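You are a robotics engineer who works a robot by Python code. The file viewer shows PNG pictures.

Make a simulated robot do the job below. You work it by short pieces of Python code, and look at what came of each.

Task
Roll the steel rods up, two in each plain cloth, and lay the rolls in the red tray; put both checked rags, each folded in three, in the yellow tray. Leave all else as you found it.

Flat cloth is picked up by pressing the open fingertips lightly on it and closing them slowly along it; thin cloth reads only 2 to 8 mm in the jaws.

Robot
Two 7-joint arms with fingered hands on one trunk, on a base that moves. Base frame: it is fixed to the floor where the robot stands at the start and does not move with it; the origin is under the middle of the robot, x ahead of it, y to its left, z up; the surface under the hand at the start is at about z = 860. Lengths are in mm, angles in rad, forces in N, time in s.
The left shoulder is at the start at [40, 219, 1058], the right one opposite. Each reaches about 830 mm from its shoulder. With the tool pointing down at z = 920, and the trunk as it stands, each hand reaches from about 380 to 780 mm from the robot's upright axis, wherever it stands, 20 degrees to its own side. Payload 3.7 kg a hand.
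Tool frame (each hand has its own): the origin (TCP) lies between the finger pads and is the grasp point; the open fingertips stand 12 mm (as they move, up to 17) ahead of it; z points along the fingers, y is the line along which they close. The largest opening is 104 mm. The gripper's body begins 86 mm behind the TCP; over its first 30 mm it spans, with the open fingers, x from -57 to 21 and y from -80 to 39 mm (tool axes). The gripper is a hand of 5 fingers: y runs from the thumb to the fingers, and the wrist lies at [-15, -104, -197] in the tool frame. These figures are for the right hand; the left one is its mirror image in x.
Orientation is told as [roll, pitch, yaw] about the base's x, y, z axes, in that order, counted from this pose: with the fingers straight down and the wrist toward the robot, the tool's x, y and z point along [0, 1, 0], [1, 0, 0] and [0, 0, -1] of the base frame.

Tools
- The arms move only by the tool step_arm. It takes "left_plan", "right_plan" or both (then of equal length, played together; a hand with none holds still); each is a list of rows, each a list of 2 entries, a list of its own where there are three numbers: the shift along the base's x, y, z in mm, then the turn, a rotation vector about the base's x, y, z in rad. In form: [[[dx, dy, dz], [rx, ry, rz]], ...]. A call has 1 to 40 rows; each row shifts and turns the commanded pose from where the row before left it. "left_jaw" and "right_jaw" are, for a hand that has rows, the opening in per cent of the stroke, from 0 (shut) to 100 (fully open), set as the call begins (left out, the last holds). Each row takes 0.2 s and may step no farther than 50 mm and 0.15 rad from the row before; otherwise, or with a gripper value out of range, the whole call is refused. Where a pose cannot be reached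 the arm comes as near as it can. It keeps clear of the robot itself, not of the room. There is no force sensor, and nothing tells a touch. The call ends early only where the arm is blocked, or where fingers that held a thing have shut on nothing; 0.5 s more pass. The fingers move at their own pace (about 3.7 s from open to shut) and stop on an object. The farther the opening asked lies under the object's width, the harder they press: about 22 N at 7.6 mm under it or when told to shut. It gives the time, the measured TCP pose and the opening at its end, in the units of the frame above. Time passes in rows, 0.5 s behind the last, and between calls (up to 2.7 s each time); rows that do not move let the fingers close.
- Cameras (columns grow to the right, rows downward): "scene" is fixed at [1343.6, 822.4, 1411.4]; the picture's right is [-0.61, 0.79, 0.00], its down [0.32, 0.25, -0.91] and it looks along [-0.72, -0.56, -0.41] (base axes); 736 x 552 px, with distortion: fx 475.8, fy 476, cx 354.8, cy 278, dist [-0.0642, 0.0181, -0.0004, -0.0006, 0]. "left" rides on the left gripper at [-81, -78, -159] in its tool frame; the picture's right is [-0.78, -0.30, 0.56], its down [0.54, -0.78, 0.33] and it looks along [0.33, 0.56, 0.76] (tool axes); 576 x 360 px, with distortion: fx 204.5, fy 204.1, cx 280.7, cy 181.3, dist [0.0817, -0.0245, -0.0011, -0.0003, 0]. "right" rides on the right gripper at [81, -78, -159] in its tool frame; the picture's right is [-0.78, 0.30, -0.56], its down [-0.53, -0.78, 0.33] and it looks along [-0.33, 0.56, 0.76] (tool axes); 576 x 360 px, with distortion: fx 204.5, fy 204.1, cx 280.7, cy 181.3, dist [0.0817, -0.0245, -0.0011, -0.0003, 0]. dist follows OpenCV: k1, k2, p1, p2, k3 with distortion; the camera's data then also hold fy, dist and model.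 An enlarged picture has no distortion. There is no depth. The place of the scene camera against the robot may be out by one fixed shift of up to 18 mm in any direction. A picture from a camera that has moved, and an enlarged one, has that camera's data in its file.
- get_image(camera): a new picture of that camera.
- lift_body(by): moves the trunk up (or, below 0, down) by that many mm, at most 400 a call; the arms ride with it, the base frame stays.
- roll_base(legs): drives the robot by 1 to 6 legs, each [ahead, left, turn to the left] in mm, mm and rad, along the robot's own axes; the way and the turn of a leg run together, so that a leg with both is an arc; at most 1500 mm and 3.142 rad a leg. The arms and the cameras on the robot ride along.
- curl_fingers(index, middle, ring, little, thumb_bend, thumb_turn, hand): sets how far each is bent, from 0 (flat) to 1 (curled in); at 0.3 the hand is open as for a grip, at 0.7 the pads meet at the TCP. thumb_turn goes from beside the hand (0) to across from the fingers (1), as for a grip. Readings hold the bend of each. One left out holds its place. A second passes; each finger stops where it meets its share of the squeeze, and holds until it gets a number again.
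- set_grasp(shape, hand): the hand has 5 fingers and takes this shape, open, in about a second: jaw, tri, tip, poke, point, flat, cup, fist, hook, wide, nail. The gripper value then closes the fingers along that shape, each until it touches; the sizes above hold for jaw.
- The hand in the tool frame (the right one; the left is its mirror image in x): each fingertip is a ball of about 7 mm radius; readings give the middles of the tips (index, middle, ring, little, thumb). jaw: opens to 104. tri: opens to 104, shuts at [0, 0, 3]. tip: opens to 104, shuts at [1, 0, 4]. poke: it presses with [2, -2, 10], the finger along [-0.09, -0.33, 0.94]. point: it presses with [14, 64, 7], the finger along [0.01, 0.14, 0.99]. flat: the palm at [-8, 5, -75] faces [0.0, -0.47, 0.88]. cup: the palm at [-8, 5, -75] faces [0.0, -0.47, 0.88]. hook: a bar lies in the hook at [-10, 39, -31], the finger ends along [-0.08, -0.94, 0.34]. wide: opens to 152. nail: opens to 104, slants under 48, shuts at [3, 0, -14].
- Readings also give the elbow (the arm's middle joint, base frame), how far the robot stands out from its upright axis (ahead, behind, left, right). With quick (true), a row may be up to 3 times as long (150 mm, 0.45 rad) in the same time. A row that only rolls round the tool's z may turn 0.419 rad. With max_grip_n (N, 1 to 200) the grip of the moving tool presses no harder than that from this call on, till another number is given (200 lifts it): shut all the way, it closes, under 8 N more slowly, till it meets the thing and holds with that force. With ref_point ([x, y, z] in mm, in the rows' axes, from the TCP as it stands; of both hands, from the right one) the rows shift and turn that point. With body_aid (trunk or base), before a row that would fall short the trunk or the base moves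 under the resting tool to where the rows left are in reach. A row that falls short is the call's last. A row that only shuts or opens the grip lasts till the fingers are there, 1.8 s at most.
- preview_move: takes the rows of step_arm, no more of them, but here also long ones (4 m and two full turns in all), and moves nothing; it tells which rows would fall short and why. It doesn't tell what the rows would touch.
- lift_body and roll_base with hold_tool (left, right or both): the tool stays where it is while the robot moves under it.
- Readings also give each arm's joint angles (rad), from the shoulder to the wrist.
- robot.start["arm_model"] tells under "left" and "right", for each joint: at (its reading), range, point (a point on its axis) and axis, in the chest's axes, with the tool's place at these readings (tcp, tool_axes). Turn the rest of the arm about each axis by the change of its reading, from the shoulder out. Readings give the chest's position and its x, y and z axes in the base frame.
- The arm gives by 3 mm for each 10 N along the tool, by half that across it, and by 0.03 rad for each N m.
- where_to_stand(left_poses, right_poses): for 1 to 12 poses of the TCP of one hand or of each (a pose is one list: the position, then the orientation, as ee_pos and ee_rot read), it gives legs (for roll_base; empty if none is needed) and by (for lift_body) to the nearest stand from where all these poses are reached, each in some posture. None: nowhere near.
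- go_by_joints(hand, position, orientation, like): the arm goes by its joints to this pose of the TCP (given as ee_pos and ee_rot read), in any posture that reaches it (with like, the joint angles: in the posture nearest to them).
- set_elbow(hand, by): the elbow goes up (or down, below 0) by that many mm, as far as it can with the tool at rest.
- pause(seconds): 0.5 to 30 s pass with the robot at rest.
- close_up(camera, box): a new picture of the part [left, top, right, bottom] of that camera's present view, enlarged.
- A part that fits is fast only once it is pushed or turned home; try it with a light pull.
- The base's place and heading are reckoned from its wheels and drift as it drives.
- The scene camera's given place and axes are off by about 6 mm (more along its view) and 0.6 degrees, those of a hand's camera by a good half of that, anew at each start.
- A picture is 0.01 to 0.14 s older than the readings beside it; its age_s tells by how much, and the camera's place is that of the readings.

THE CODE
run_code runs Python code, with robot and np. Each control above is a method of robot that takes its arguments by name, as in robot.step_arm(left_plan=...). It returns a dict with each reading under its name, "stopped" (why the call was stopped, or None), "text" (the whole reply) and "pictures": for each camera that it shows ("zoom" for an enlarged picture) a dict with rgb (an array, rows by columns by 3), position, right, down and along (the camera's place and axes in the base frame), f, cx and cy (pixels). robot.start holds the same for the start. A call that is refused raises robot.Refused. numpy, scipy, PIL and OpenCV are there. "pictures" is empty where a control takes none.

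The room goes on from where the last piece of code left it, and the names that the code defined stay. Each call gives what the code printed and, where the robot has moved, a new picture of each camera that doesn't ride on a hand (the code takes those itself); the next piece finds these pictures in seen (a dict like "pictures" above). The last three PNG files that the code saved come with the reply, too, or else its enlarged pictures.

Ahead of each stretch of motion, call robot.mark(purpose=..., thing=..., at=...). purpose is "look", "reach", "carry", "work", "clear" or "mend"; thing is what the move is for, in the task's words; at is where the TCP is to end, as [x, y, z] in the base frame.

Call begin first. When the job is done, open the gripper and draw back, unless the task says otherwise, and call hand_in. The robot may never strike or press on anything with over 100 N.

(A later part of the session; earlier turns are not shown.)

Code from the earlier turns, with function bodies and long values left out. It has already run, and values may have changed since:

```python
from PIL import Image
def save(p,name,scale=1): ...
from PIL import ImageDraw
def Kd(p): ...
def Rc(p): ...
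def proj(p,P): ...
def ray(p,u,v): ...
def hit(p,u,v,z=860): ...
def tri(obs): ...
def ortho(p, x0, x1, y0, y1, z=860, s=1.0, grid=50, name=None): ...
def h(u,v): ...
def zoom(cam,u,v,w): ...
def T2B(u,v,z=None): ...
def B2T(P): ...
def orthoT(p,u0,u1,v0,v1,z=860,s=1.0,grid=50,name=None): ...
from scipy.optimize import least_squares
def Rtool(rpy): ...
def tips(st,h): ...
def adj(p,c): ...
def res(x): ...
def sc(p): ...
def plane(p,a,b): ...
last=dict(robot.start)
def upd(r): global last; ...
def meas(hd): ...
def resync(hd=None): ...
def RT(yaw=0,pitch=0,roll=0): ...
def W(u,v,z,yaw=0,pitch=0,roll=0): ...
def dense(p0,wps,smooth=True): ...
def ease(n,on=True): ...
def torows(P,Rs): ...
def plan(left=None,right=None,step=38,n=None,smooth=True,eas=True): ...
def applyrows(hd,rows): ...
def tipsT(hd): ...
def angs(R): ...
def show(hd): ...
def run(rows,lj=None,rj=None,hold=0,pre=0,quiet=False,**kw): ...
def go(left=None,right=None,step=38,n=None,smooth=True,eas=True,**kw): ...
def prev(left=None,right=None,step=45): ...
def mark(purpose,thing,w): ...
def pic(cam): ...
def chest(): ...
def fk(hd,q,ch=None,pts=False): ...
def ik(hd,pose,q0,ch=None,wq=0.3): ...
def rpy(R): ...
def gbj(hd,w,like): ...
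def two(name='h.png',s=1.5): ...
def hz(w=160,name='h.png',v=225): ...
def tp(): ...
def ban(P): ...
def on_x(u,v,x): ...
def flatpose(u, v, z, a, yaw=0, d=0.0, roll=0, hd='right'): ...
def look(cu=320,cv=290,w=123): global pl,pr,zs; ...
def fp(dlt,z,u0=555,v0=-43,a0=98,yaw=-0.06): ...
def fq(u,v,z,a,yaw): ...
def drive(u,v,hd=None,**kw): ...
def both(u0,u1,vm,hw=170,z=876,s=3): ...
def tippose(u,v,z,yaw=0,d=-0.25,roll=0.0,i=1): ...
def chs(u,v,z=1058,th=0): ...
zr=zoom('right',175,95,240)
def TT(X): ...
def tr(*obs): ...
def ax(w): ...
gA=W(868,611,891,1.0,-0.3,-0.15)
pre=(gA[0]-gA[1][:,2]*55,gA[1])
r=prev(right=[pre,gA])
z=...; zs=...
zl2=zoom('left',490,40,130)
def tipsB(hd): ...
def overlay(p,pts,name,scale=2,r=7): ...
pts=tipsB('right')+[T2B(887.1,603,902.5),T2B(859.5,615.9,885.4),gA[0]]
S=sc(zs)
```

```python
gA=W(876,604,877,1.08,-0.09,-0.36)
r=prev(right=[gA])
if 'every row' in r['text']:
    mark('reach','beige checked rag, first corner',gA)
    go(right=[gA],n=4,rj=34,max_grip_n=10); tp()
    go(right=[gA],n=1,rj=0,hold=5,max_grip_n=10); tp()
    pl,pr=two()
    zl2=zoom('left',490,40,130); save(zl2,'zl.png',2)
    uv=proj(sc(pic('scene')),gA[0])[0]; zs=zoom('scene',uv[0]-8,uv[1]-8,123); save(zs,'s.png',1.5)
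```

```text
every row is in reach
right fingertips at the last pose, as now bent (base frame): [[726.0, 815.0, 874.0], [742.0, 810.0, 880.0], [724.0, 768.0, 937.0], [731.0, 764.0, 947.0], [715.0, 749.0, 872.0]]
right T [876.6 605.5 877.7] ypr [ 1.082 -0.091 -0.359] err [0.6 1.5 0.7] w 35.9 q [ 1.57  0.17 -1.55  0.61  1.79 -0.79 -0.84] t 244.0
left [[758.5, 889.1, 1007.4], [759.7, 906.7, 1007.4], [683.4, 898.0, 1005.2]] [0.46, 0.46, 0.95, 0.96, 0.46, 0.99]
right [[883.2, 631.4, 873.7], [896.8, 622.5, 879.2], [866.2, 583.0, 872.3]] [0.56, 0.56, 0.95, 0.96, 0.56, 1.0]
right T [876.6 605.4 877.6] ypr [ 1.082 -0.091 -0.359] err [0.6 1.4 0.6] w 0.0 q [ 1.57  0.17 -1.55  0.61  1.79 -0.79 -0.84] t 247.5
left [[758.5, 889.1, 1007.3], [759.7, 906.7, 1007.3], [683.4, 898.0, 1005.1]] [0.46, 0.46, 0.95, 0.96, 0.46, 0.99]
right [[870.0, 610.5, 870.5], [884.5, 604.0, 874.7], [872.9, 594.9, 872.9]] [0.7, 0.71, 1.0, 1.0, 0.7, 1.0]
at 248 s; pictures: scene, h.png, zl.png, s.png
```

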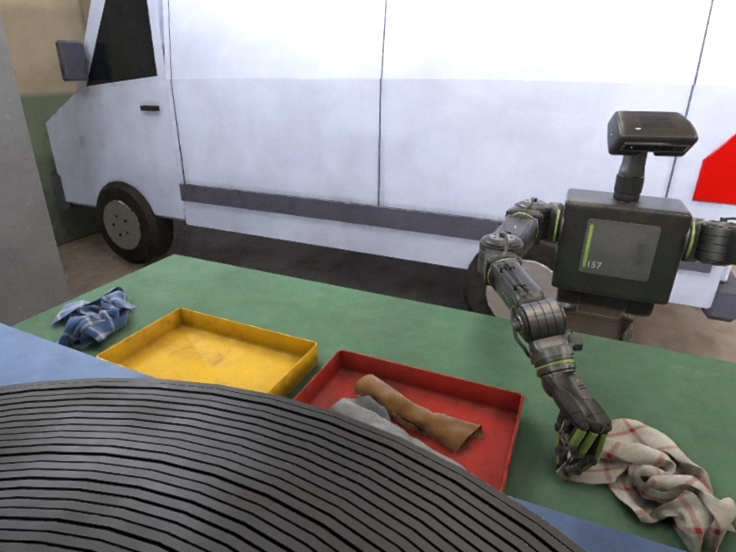

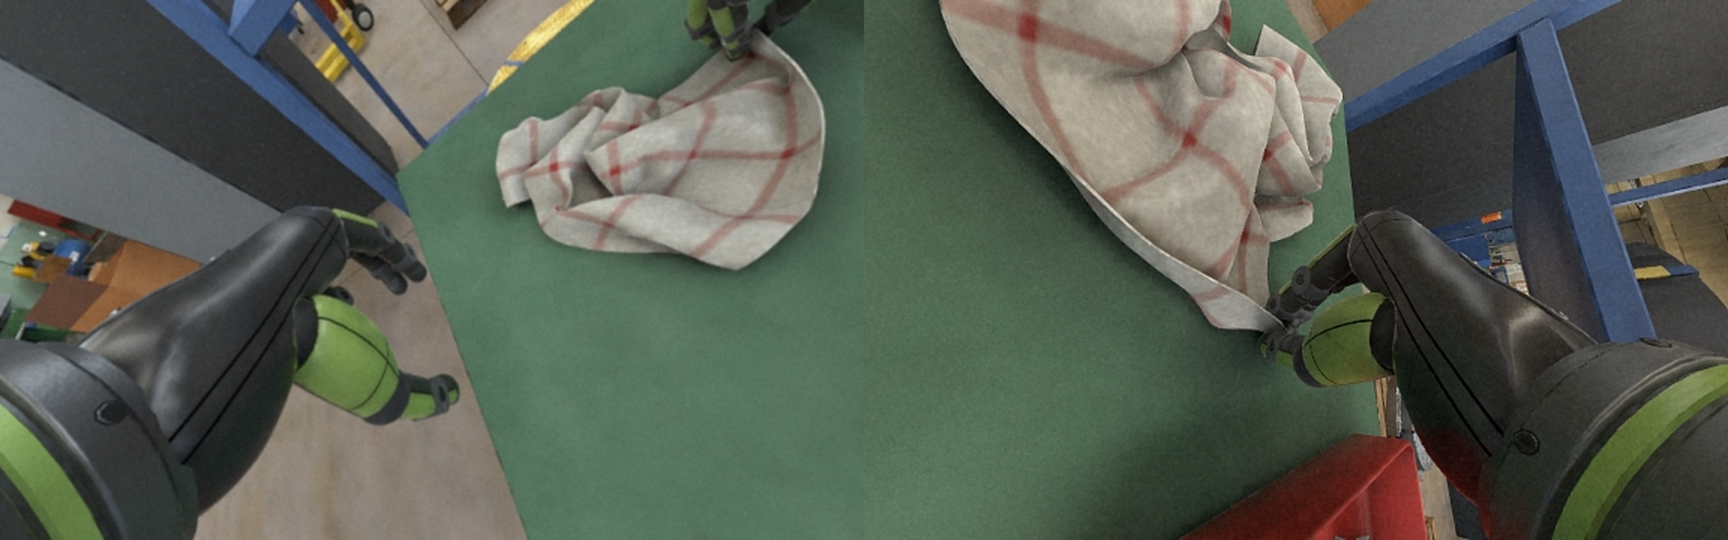

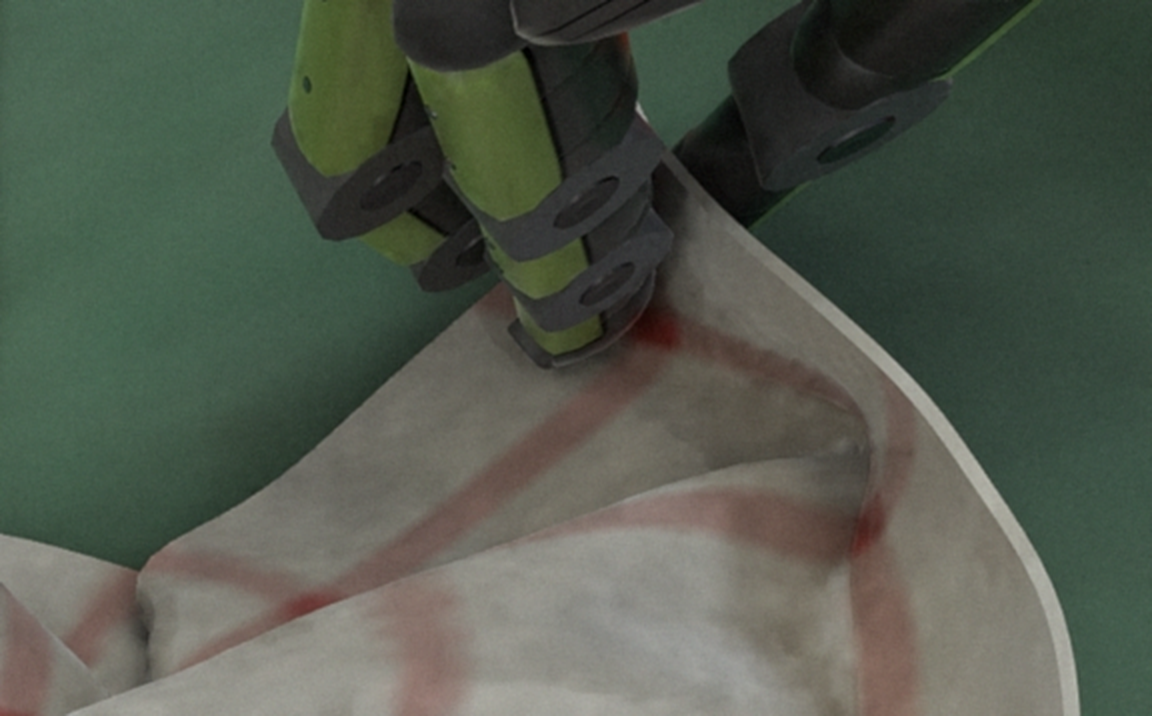

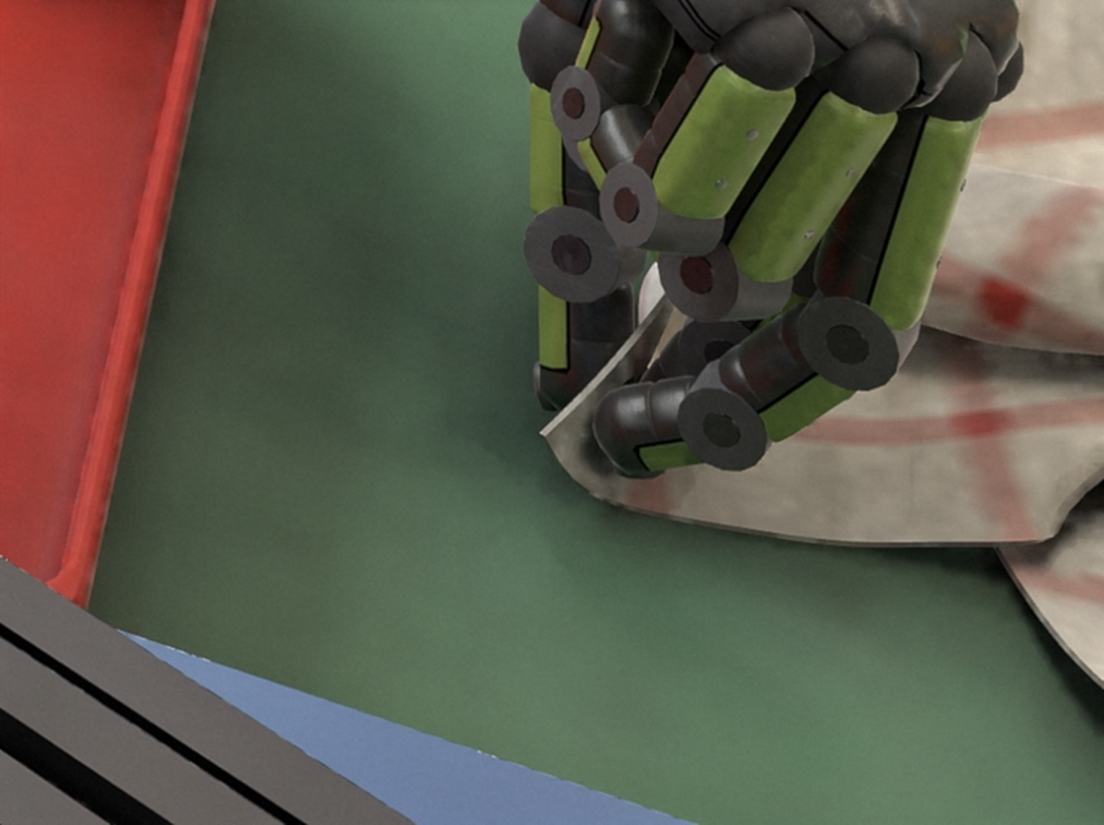

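```python
w1=W(862,596,925,1.0,-0.12,-0.28); w2=W(790,560,1010,0.5,-0.2,-0.05)
mark('work','beige checked rag, open it out',w2)
go(right=[w1,w2],step=26); tp()
pl,pr=two()
zs=zoom('scene',620,420,230); save(zs,'s.png',1.5)
```

```text
right T [ 789.8  561.2 1011.8] ypr [ 0.504 -0.201 -0.049] err [-0.2  1.2  1.8] w 0.0 q [ 1.93  0.55 -1.75  1.33  1.55 -0.86  0.36] t 250.3
left [[758.5, 888.5, 1007.4], [759.7, 906.1, 1007.4], [683.4, 897.4, 1005.2]] [0.46, 0.46, 0.95, 0.96, 0.46, 0.99]
right [[786.4, 570.8, 1007.7], [795.7, 557.2, 1007.1], [781.1, 556.6, 1006.6]] [0.7, 0.71, 1.0, 1.0, 0.7, 1.0]
at 250 s; pictures: scene, h.png, s.png
```

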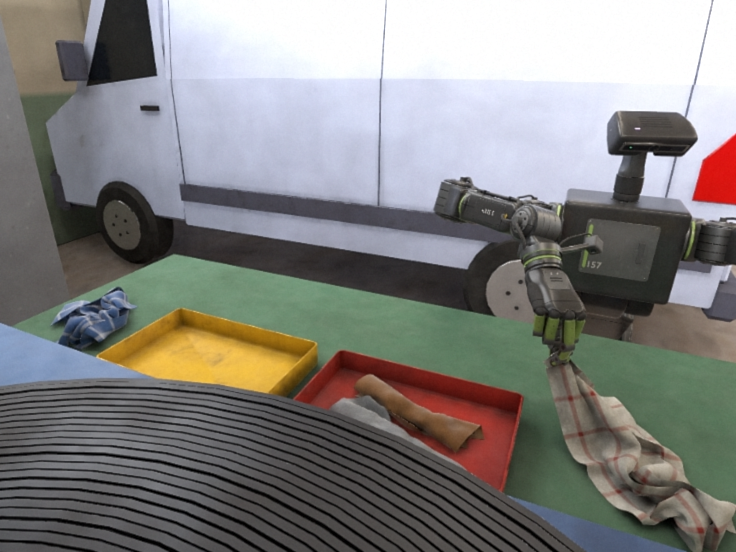

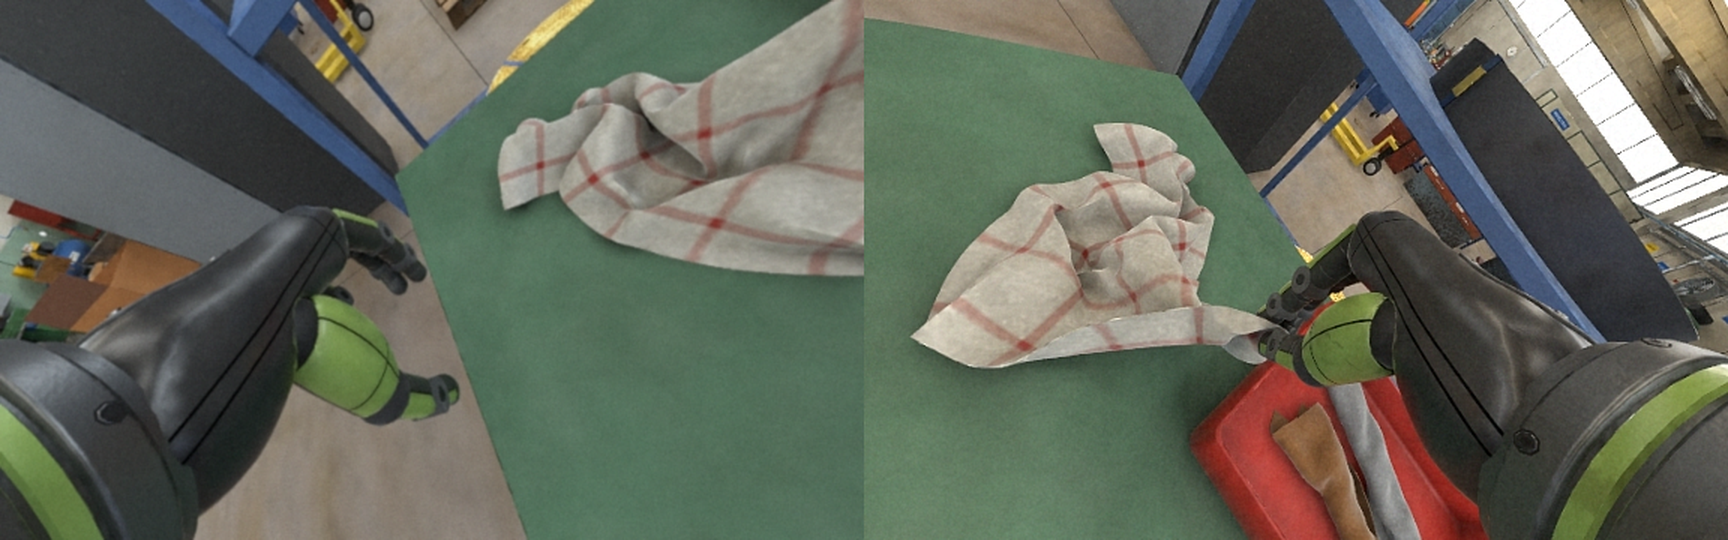

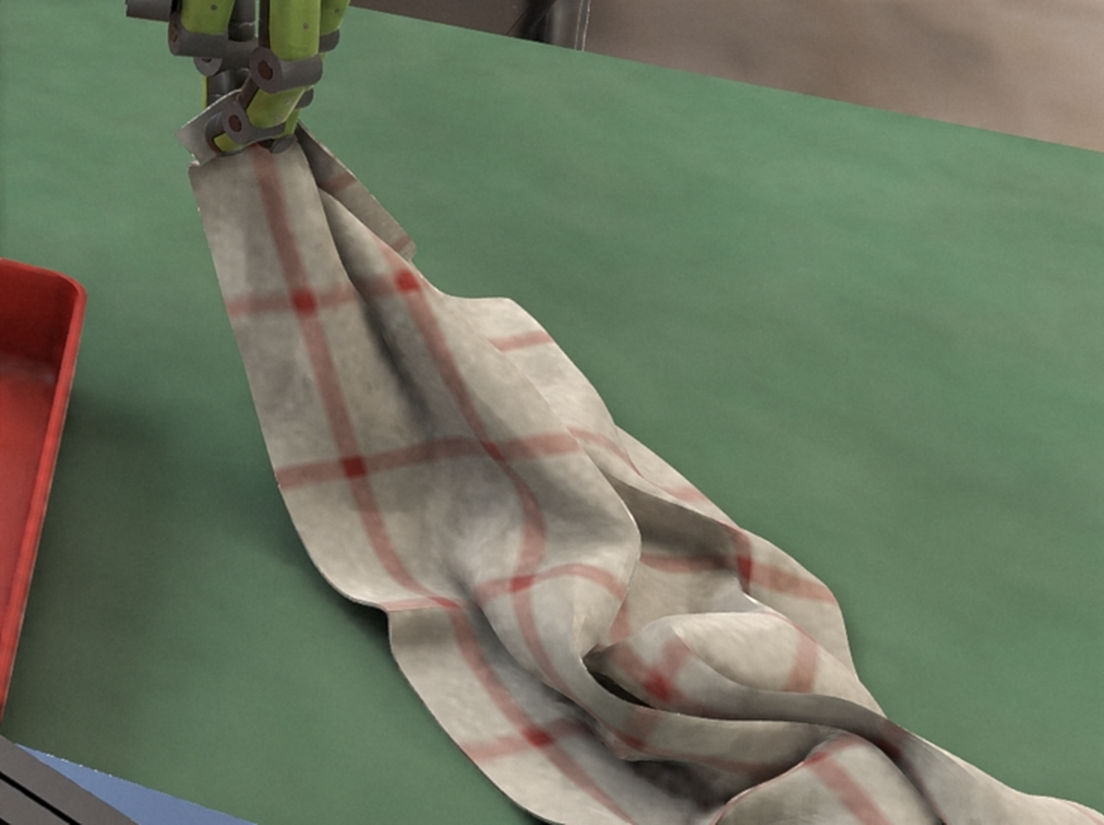

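```python
zl=zoom('left',490,140,172); save(zl,'zl.png',2)
zr=zoom('right',110,200,200); save(zr,'zr.png',2)
```

```text
at 250 s; pictures: zl.png, zr.png
```

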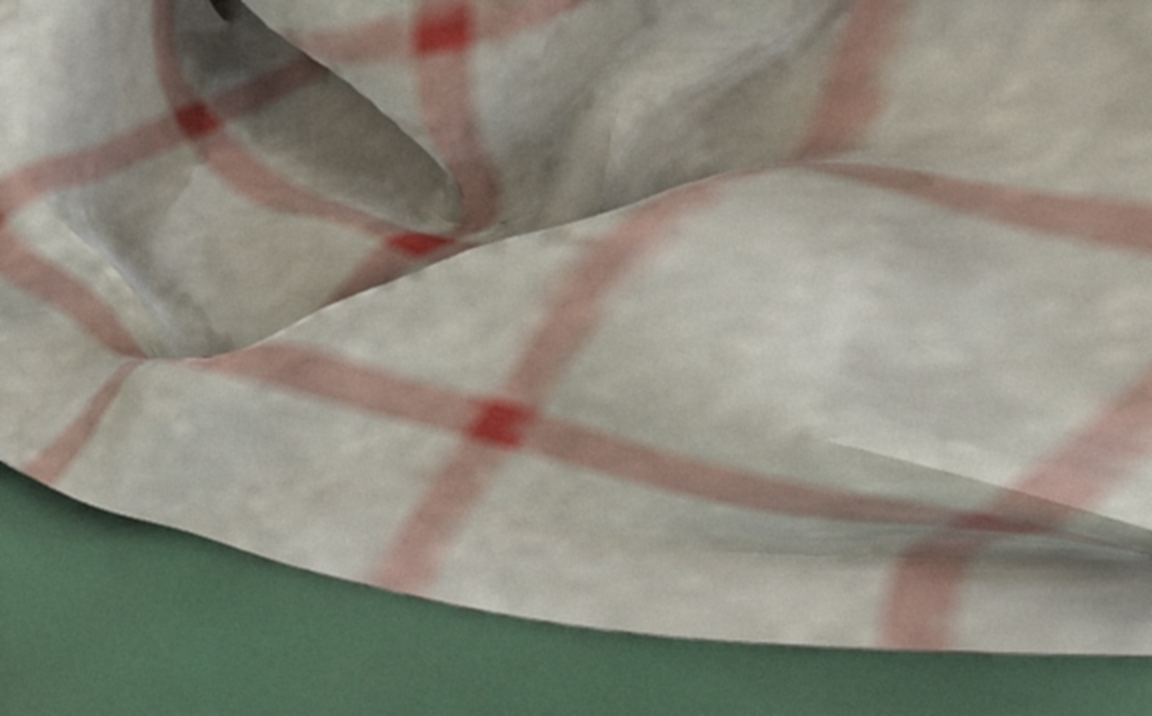

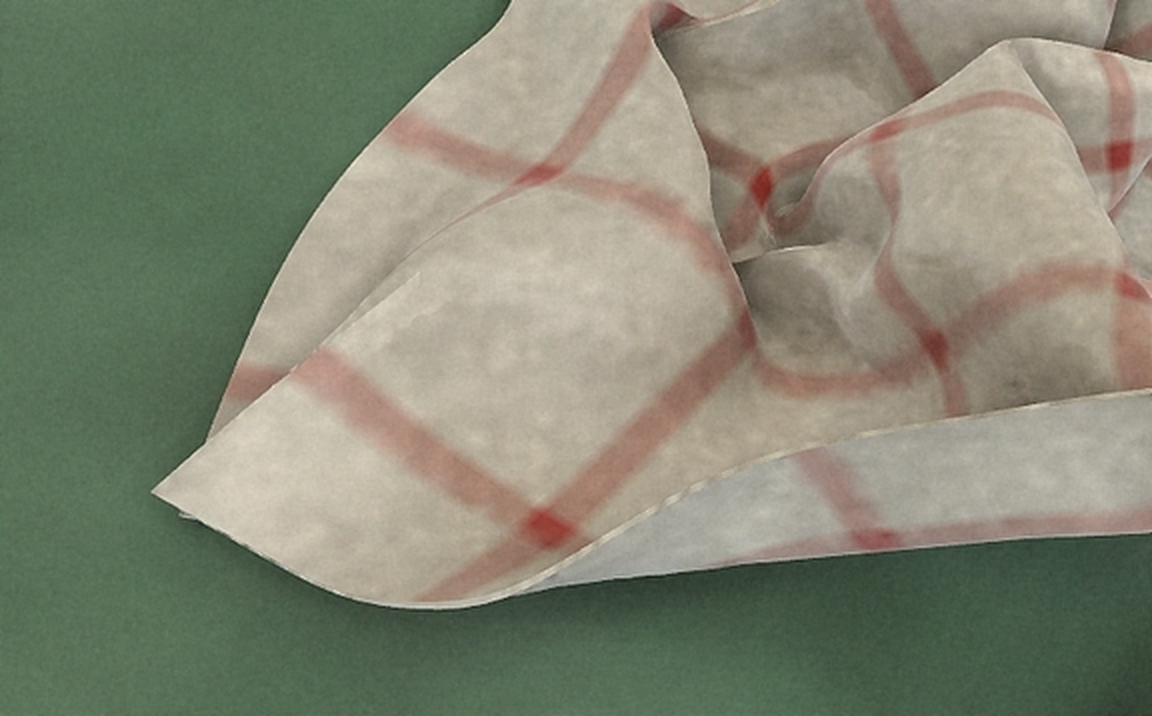

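```python
Rw=[W(730,570,1120,0.25,-0.35,0),W(680,590,1225,0.0,-0.5,0)]
Lw=[W(680,810,1010,0,-0.15,-1.1)]
r=prev(left=Lw,right=Rw)
ch=chs(140,668)
for hd,w in(('left',Lw[-1]),('right',Rw[-1]),('left',W(680,650,990,0,-0.15,-1.1)),('left',W(680,650,990,0,0,-1.4)),('left',W(680,830,1200,0,-0.5,0))):
    q,e=ik(hd,w,last[hd+'_joint angles'],ch); print(hd,q.round(2),round(e,1))
```

```text
every row is in reach
left fingertips at the last pose, as now bent (base frame): [[524.0, 940.0, 1021.0], [525.0, 948.0, 1006.0], [467.0, 997.0, 1011.0], [465.0, 1008.0, 1004.0], [452.0, 929.0, 1002.0]]
right fingertips at the last pose, as now bent (base frame): [[536.0, 735.0, 1223.0], [540.0, 720.0, 1223.0], [506.0, 693.0, 1282.0], [505.0, 680.0, 1285.0], [527.0, 724.0, 1217.0]]
left [ 1.28  1.11 -1.16  1.85  1.78 -0.46  0.86] 0.0
right [ 2.4   0.49 -1.69  1.64  1.27 -1.33  1.21] 0.0
left [ 1.1   0.65 -0.99  1.89  0.91 -0.68  1.52] 0.0
left [ 0.94  0.63 -0.88  1.84  1.07 -0.5   1.53] 0.0
left [ 2.06  0.73 -1.29  1.79  1.06 -1.5   1.01] 0.0
at 250 s; pictures: scene
```

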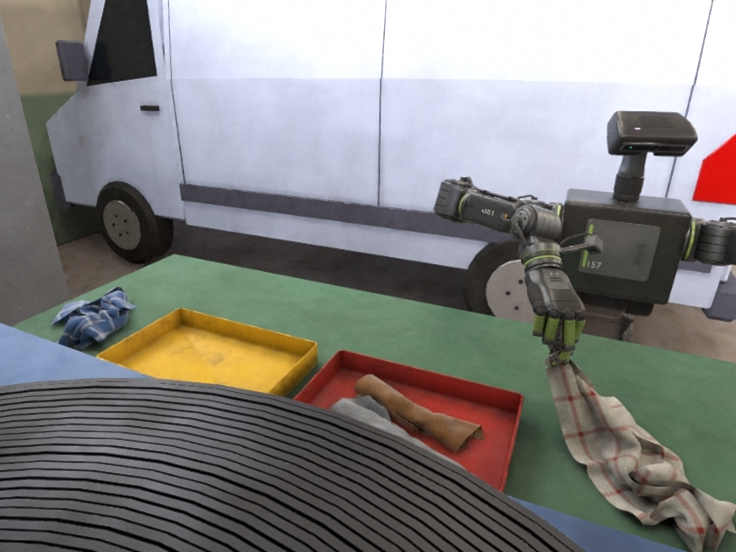

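```python
mark('work','beige checked rag, lift to hang and meet its second corner',Rw[-1])
go(left=Lw,right=Rw,step=28,hold=2); 
pl,pr=two()
zs=zoom('scene',570,300,330); save(zs,'s.png',1.8)
```

```text
left T [ 680.2  810.8 1009.3] ypr [ 0.003 -0.15  -1.101] err [ 0.2  0.8 -0.7] w 61.6 q [ 1.26  1.1  -1.14  1.84  1.77 -0.48  0.85] t 254.4
right T [ 679.8  591.4 1225.9] ypr [ 0.004 -0.501 -0.004] err [-0.2  1.4  0.9] w 0.0 q [ 2.43  0.48 -1.73  1.64  1.29 -1.31  1.21] t 254.4
at 255 s; pictures: scene, h.png, s.png
```

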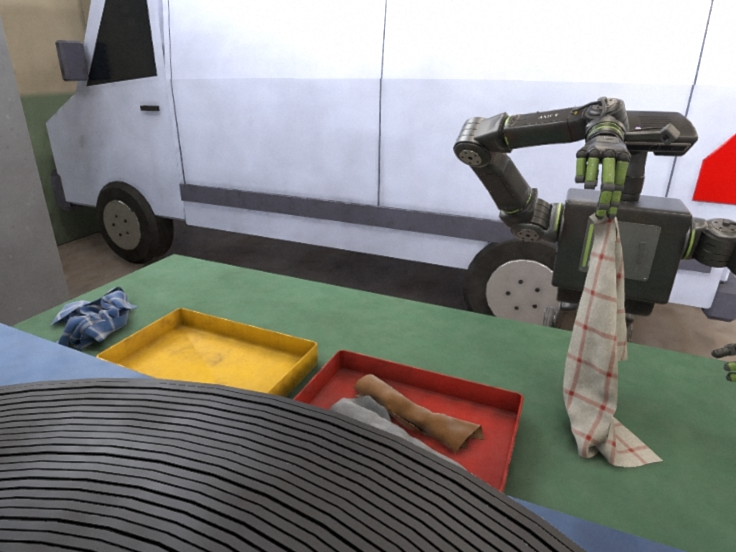

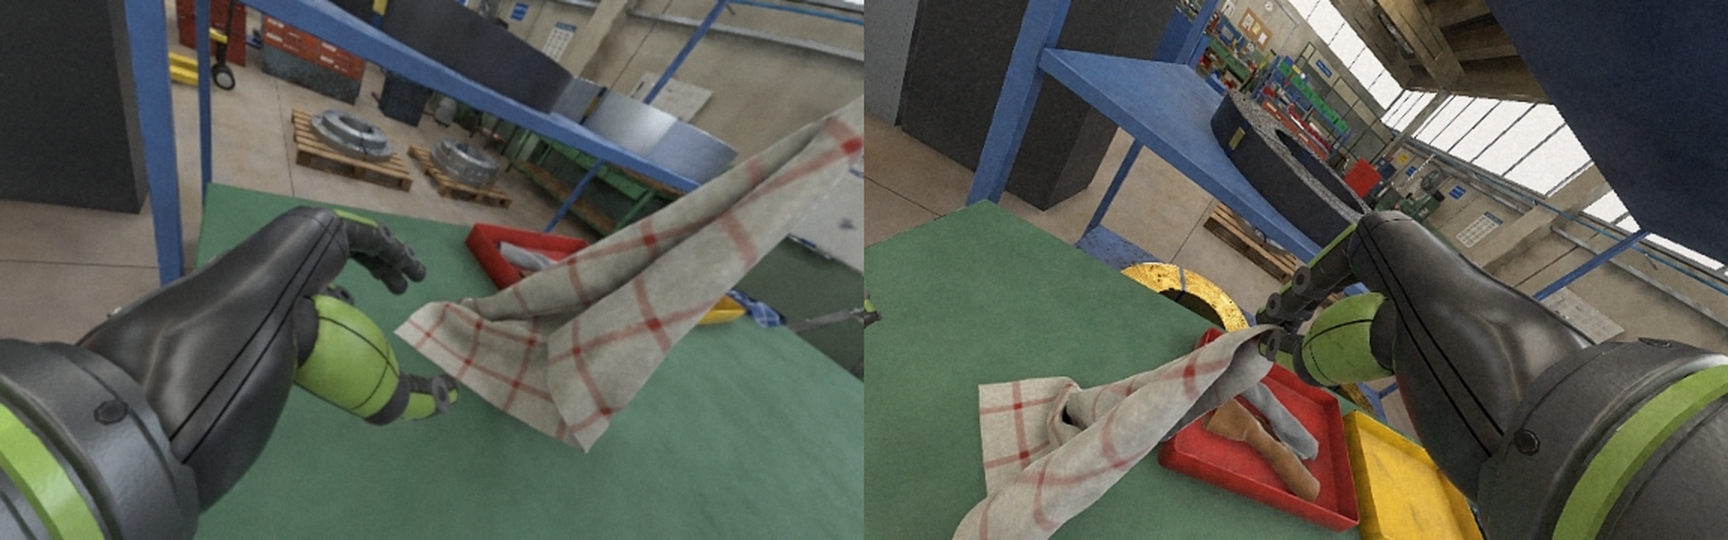

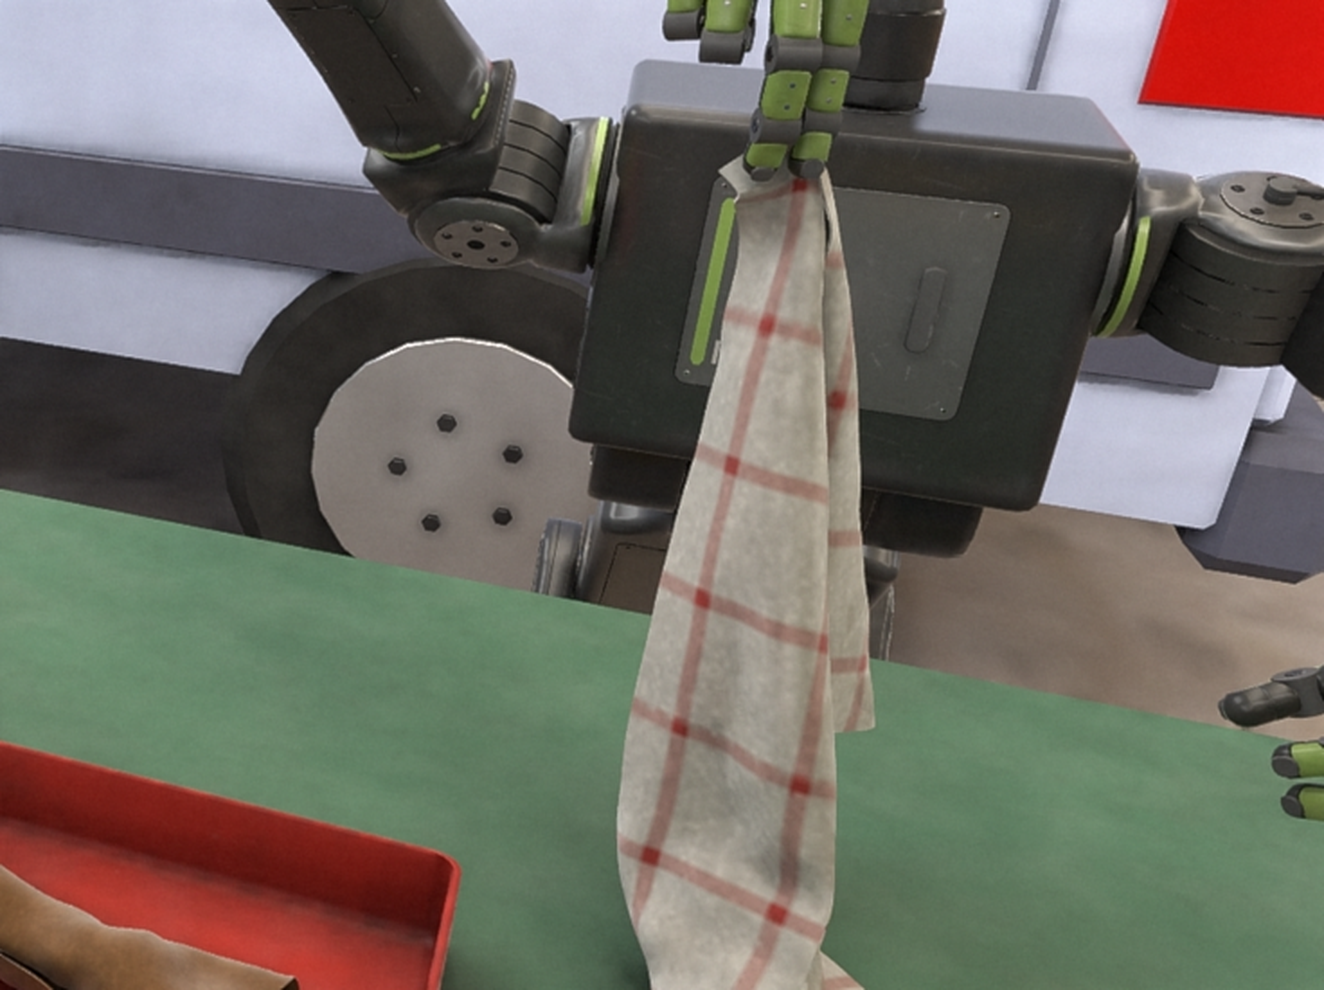

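```python
zl=zoom('left',380,235,250); save(zl,'zl.png',2.4)
zr=zoom('right',150,280,250); save(zr,'zr.png',2.4)
zs=zoom('scene',640,390,220); save(zs,'s.png',2)
```

```text
at 255 s; pictures: zl.png, zr.png, s.png
```

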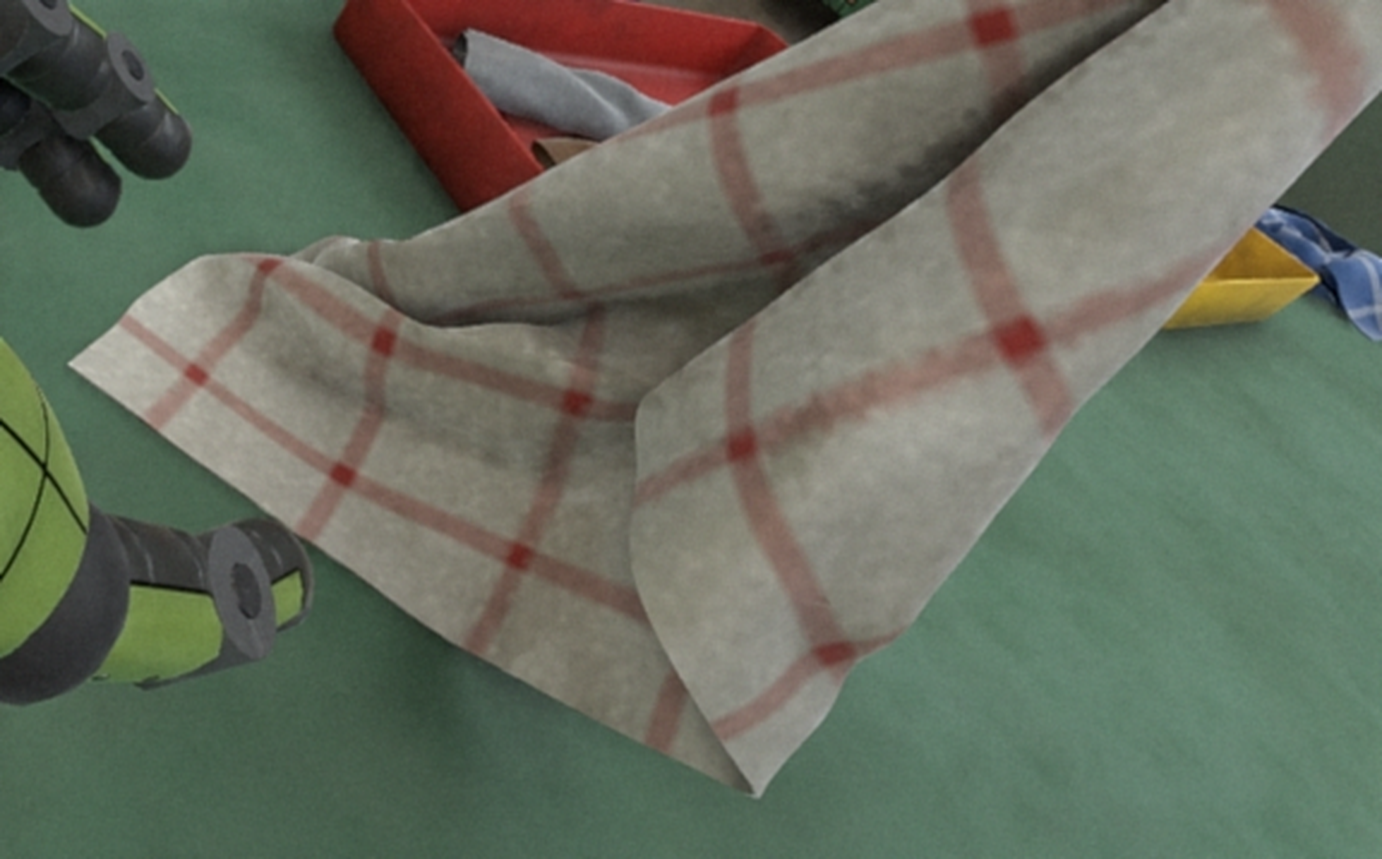

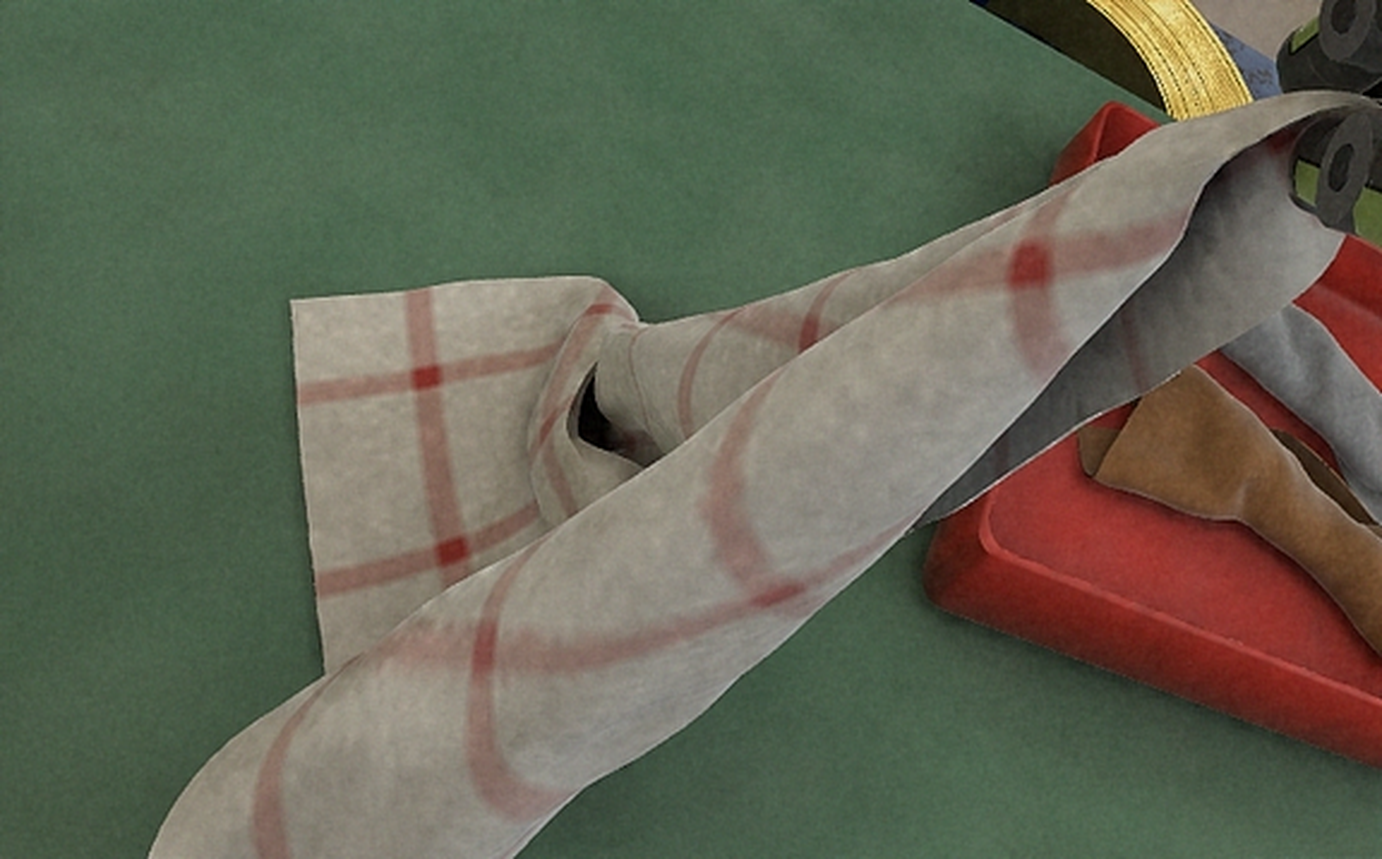

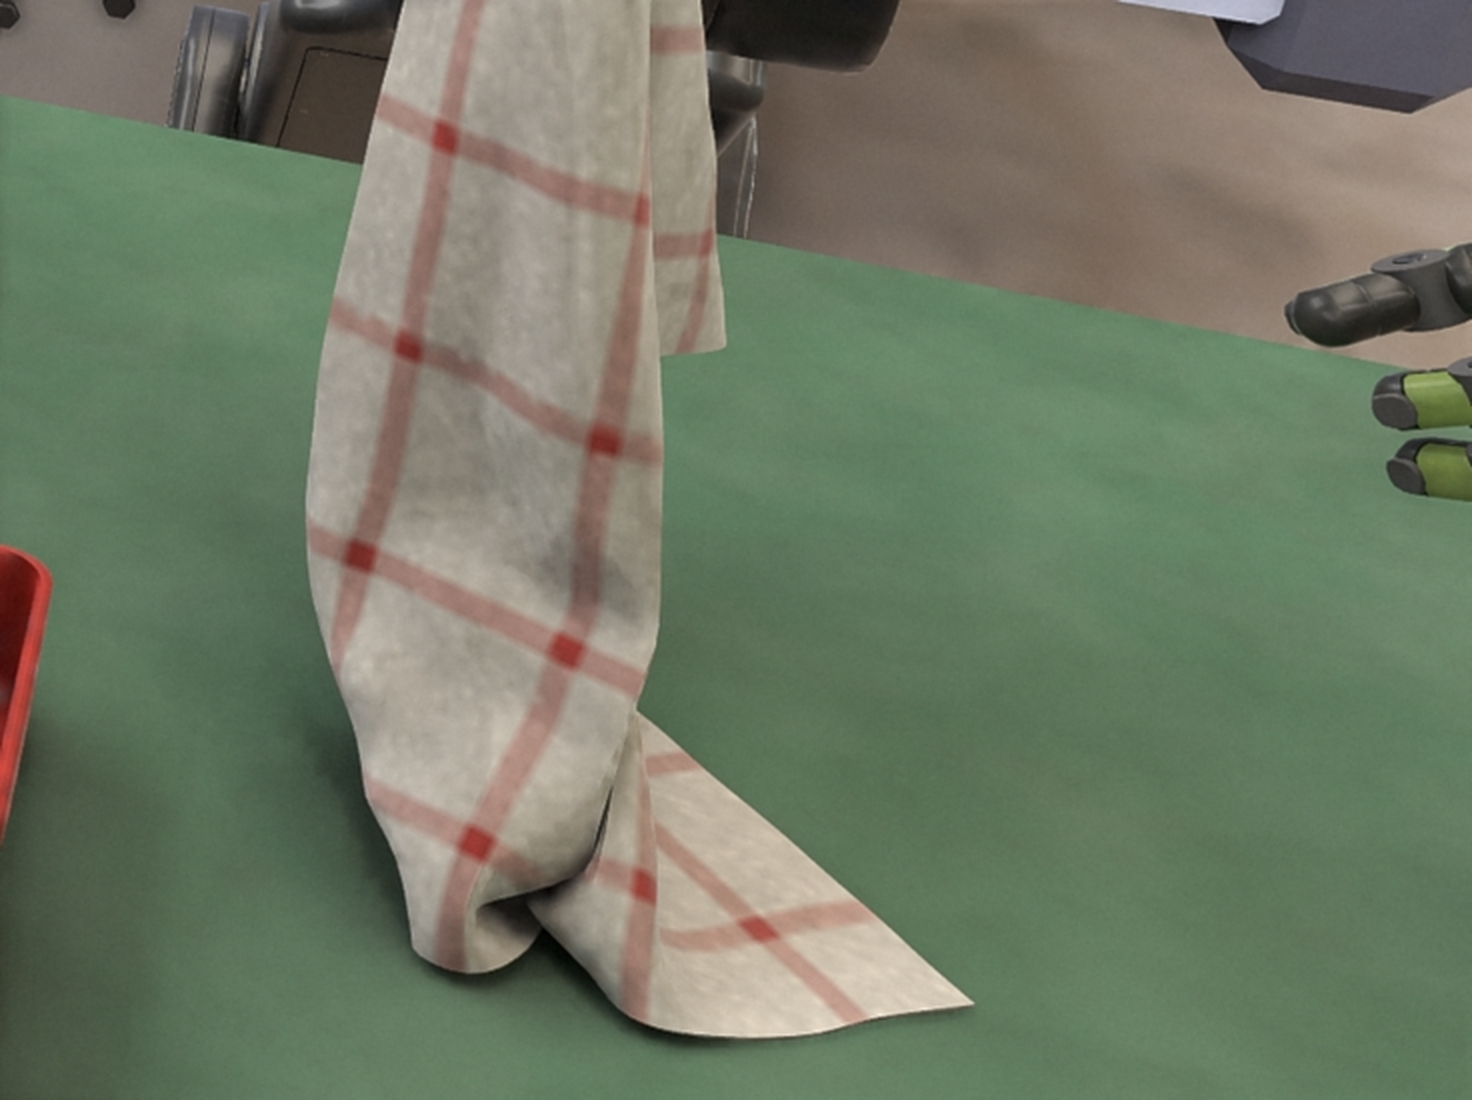

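```python
S=sc(zs); tl=tipsB('left')
print([ (proj(S,t)[0]*2).round() for t in tl],[ (proj(zl,t)[0]*2.4).round() for t in tl])
def shiftcam(p,pts,pix):
    def f(d):
        q=dict(p); q['position']=p['position']+d
        return np.r_[np.concatenate([proj(q,X)[0]-np.array(x) for X,x in zip(pts,pix)]),0.05*(d@p['along'])*p['f']/700]
    d=least_squares(f,np.zeros(3)).x; q=dict(p); q['position']=p['position']+d; print('shift',TT(d),np.round(f(d),1)); return q
S2=shiftcam(S,tl,[(1405/2,400/2),(1422/2,468/2),(1322/2,316/2)])
L2=shiftcam(zl,tl,[(155/2.4,143/2.4),(83/2.4,190/2.4),(270/2.4,560/2.4)])
for n,a,b in [('B',(757,797),(725,347)),('x51',(832,654),(710,238)),('side1',(718,735),(685,352)),('D',(70,365),(973,1003)),('xD',(197,374),(760,929))]:
    print(n,tr((L2,a[0]/2.4,a[1]/2.4),(S2,b[0]/2,b[1]/2)),tr((zl,a[0]/2.4,a[1]/2.4),(S2,b[0]/2,b[1]/2)))
zr2=zoom('right',70,320,140); save(zr2,'zr.png',2)
zl2=zoom('left',400,250,120); save(zl2,'zl.png',2)
```

```text
[array([1462.,  401.]), array([1486.,  472.]), array([1386.,  322.])] [array([171., 159.]), array([ 98., 202.]), array([263., 583.])]
shift [-18.2  17.8  -7. ] [-3.  -1.3  0.5  0.7  2.8  0.7  1.2]
shift [-1.8 -1.9 -2.6] [ 3.9 -0.5  3.4 -1.8 -5.8  1.9  0. ]
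B (array([602.9, 683.1, 945.9]), array([10.7, 10.7])) (array([604.8, 682.8, 946.8]), array([10.7, 10.7]))
x51 (array([614.1, 674.2, 980.7]), array([5.6, 5.6])) (array([616.3, 673.8, 981.8]), array([5.7, 5.7]))
side1 (array([614.4, 674.4, 944. ]), array([6.7, 6.7])) (array([616.4, 674.2, 945.1]), array([6.6, 6.6]))
D (array([779.2, 745.5, 870.4]), array([1., 1.])) (array([781.7, 745.7, 871.8]), array([0.1, 0.1]))
xD (array([772.8, 700.5, 870.3]), array([1.4, 1.4])) (array([775.3, 700.6, 871.7]), array([0.7, 0.7]))
at 255 s; pictures: zr.png, zl.png
```

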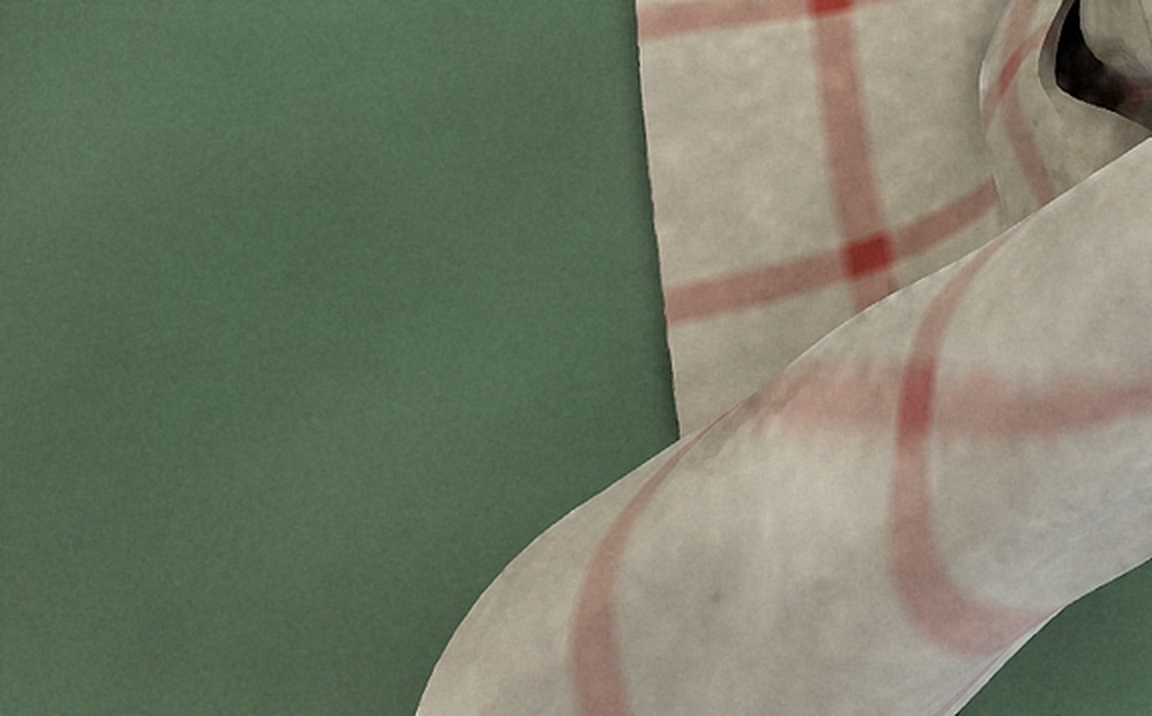

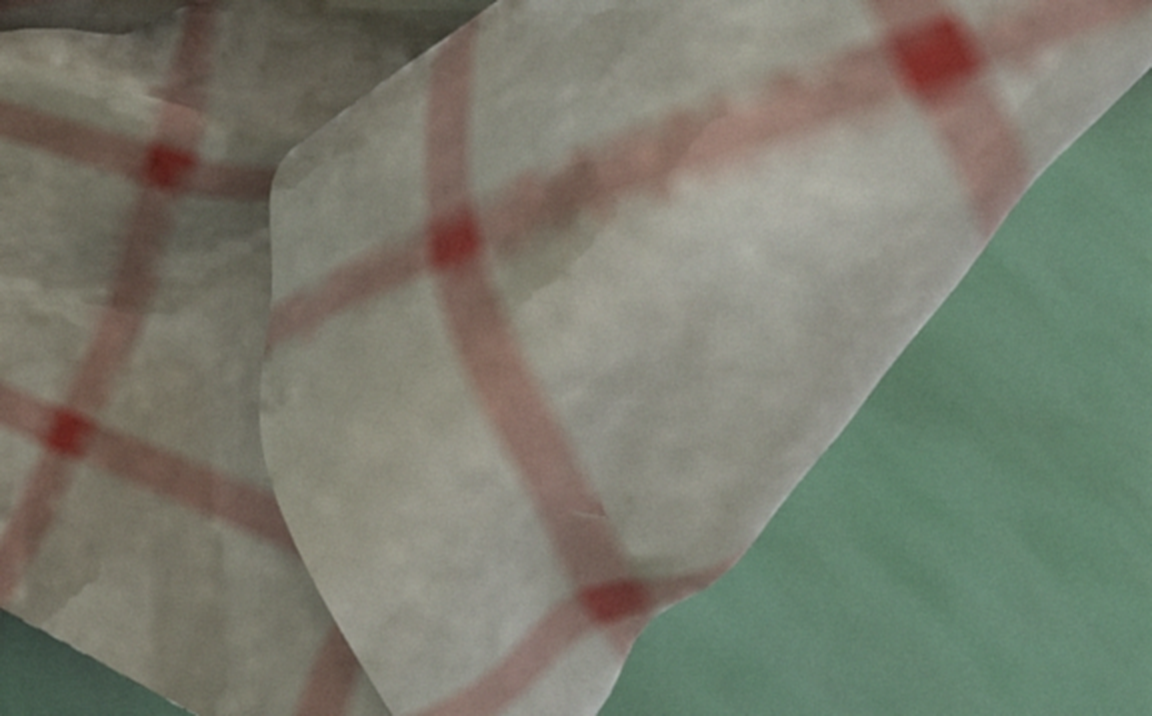

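```python
for n,a,b in [('x52',(740,445),(710,238)),('side2',(640,497),(685,352))]:
    print(n,tr((L2,a[0]/2.4,a[1]/2.4),(S2,b[0]/2,b[1]/2)))
for n,a,b in [('x42',(1020,338),(487,648)),('D',(70,365),(292,299)),('xD',(197,374),(426,377)),('xD2',(343,474),(452,550))]:
    print(n,tr((L2,a[0]/2.4,a[1]/2.4),(zr,b[0]/2.4,b[1]/2.4)))
print('cam',TT(L2['position']),TT(zr['position']),TT(S2['position']))
def alongray(p,a,ds):
    r=ray(p,*a); r=r/np.linalg.norm(r); return [p['position']+r*d for d in ds]
for n,a in [('B',(757,797)),('x51',(832,654)),('side1',(718,735)),('hem5',(850,672)),('x52',(740,445)),('x42',(1020,338))]:
    print(n,[TT(X).round().tolist() for X in alongray(L2,(a[0]/2.4,a[1]/2.4),[290,310,330,350,370])])
pr=pic('right'); save(pr,'zr.png',2.4)
```

```text
x52 (array([653.4, 670.5, 996.5]), array([1.3, 1.3]))
side2 (array([660.3, 670. , 965.3]), array([2.3, 2.3]))
x42 (array([ 640.5,  656. , 1052.3]), array([2.5, 2.5]))
D (array([778.4, 748.7, 877.7]), array([4.1, 4.1]))
xD (array([771.6, 704.1, 877.7]), array([3.6, 3.6]))
xD2 (array([728. , 668.4, 879.6]), array([3.5, 3.5]))
cam [ 579.3  913.2 1137.5] [ 534.7  672.9 1326.6] [1475.1  542.7 1412.9]
B [[597.0, 685.0, 959.0], [598.0, 669.0, 947.0], [600.0, 654.0, 935.0], [601.0, 638.0, 922.0], [602.0, 622.0, 910.0]]
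x51 [[612.0, 670.0, 984.0], [614.0, 653.0, 973.0], [616.0, 636.0, 962.0], [619.0, 619.0, 952.0], [621.0, 602.0, 941.0]]
side1 [[609.0, 686.0, 960.0], [611.0, 670.0, 948.0], [614.0, 654.0, 936.0], [616.0, 638.0, 924.0], [618.0, 623.0, 911.0]]
hem5 [[608.0, 669.0, 984.0], [610.0, 652.0, 974.0], [612.0, 635.0, 963.0], [614.0, 618.0, 952.0], [616.0, 601.0, 942.0]]
x52 [[653.0, 670.0, 998.0], [658.0, 653.0, 988.0], [663.0, 636.0, 978.0], [668.0, 620.0, 969.0], [673.0, 603.0, 959.0]]
x42 [[641.0, 644.0, 1048.0], [645.0, 626.0, 1041.0], [649.0, 607.0, 1035.0], [654.0, 589.0, 1029.0], [658.0, 570.0, 1023.0]]
at 255 s; pictures: zr.png
```

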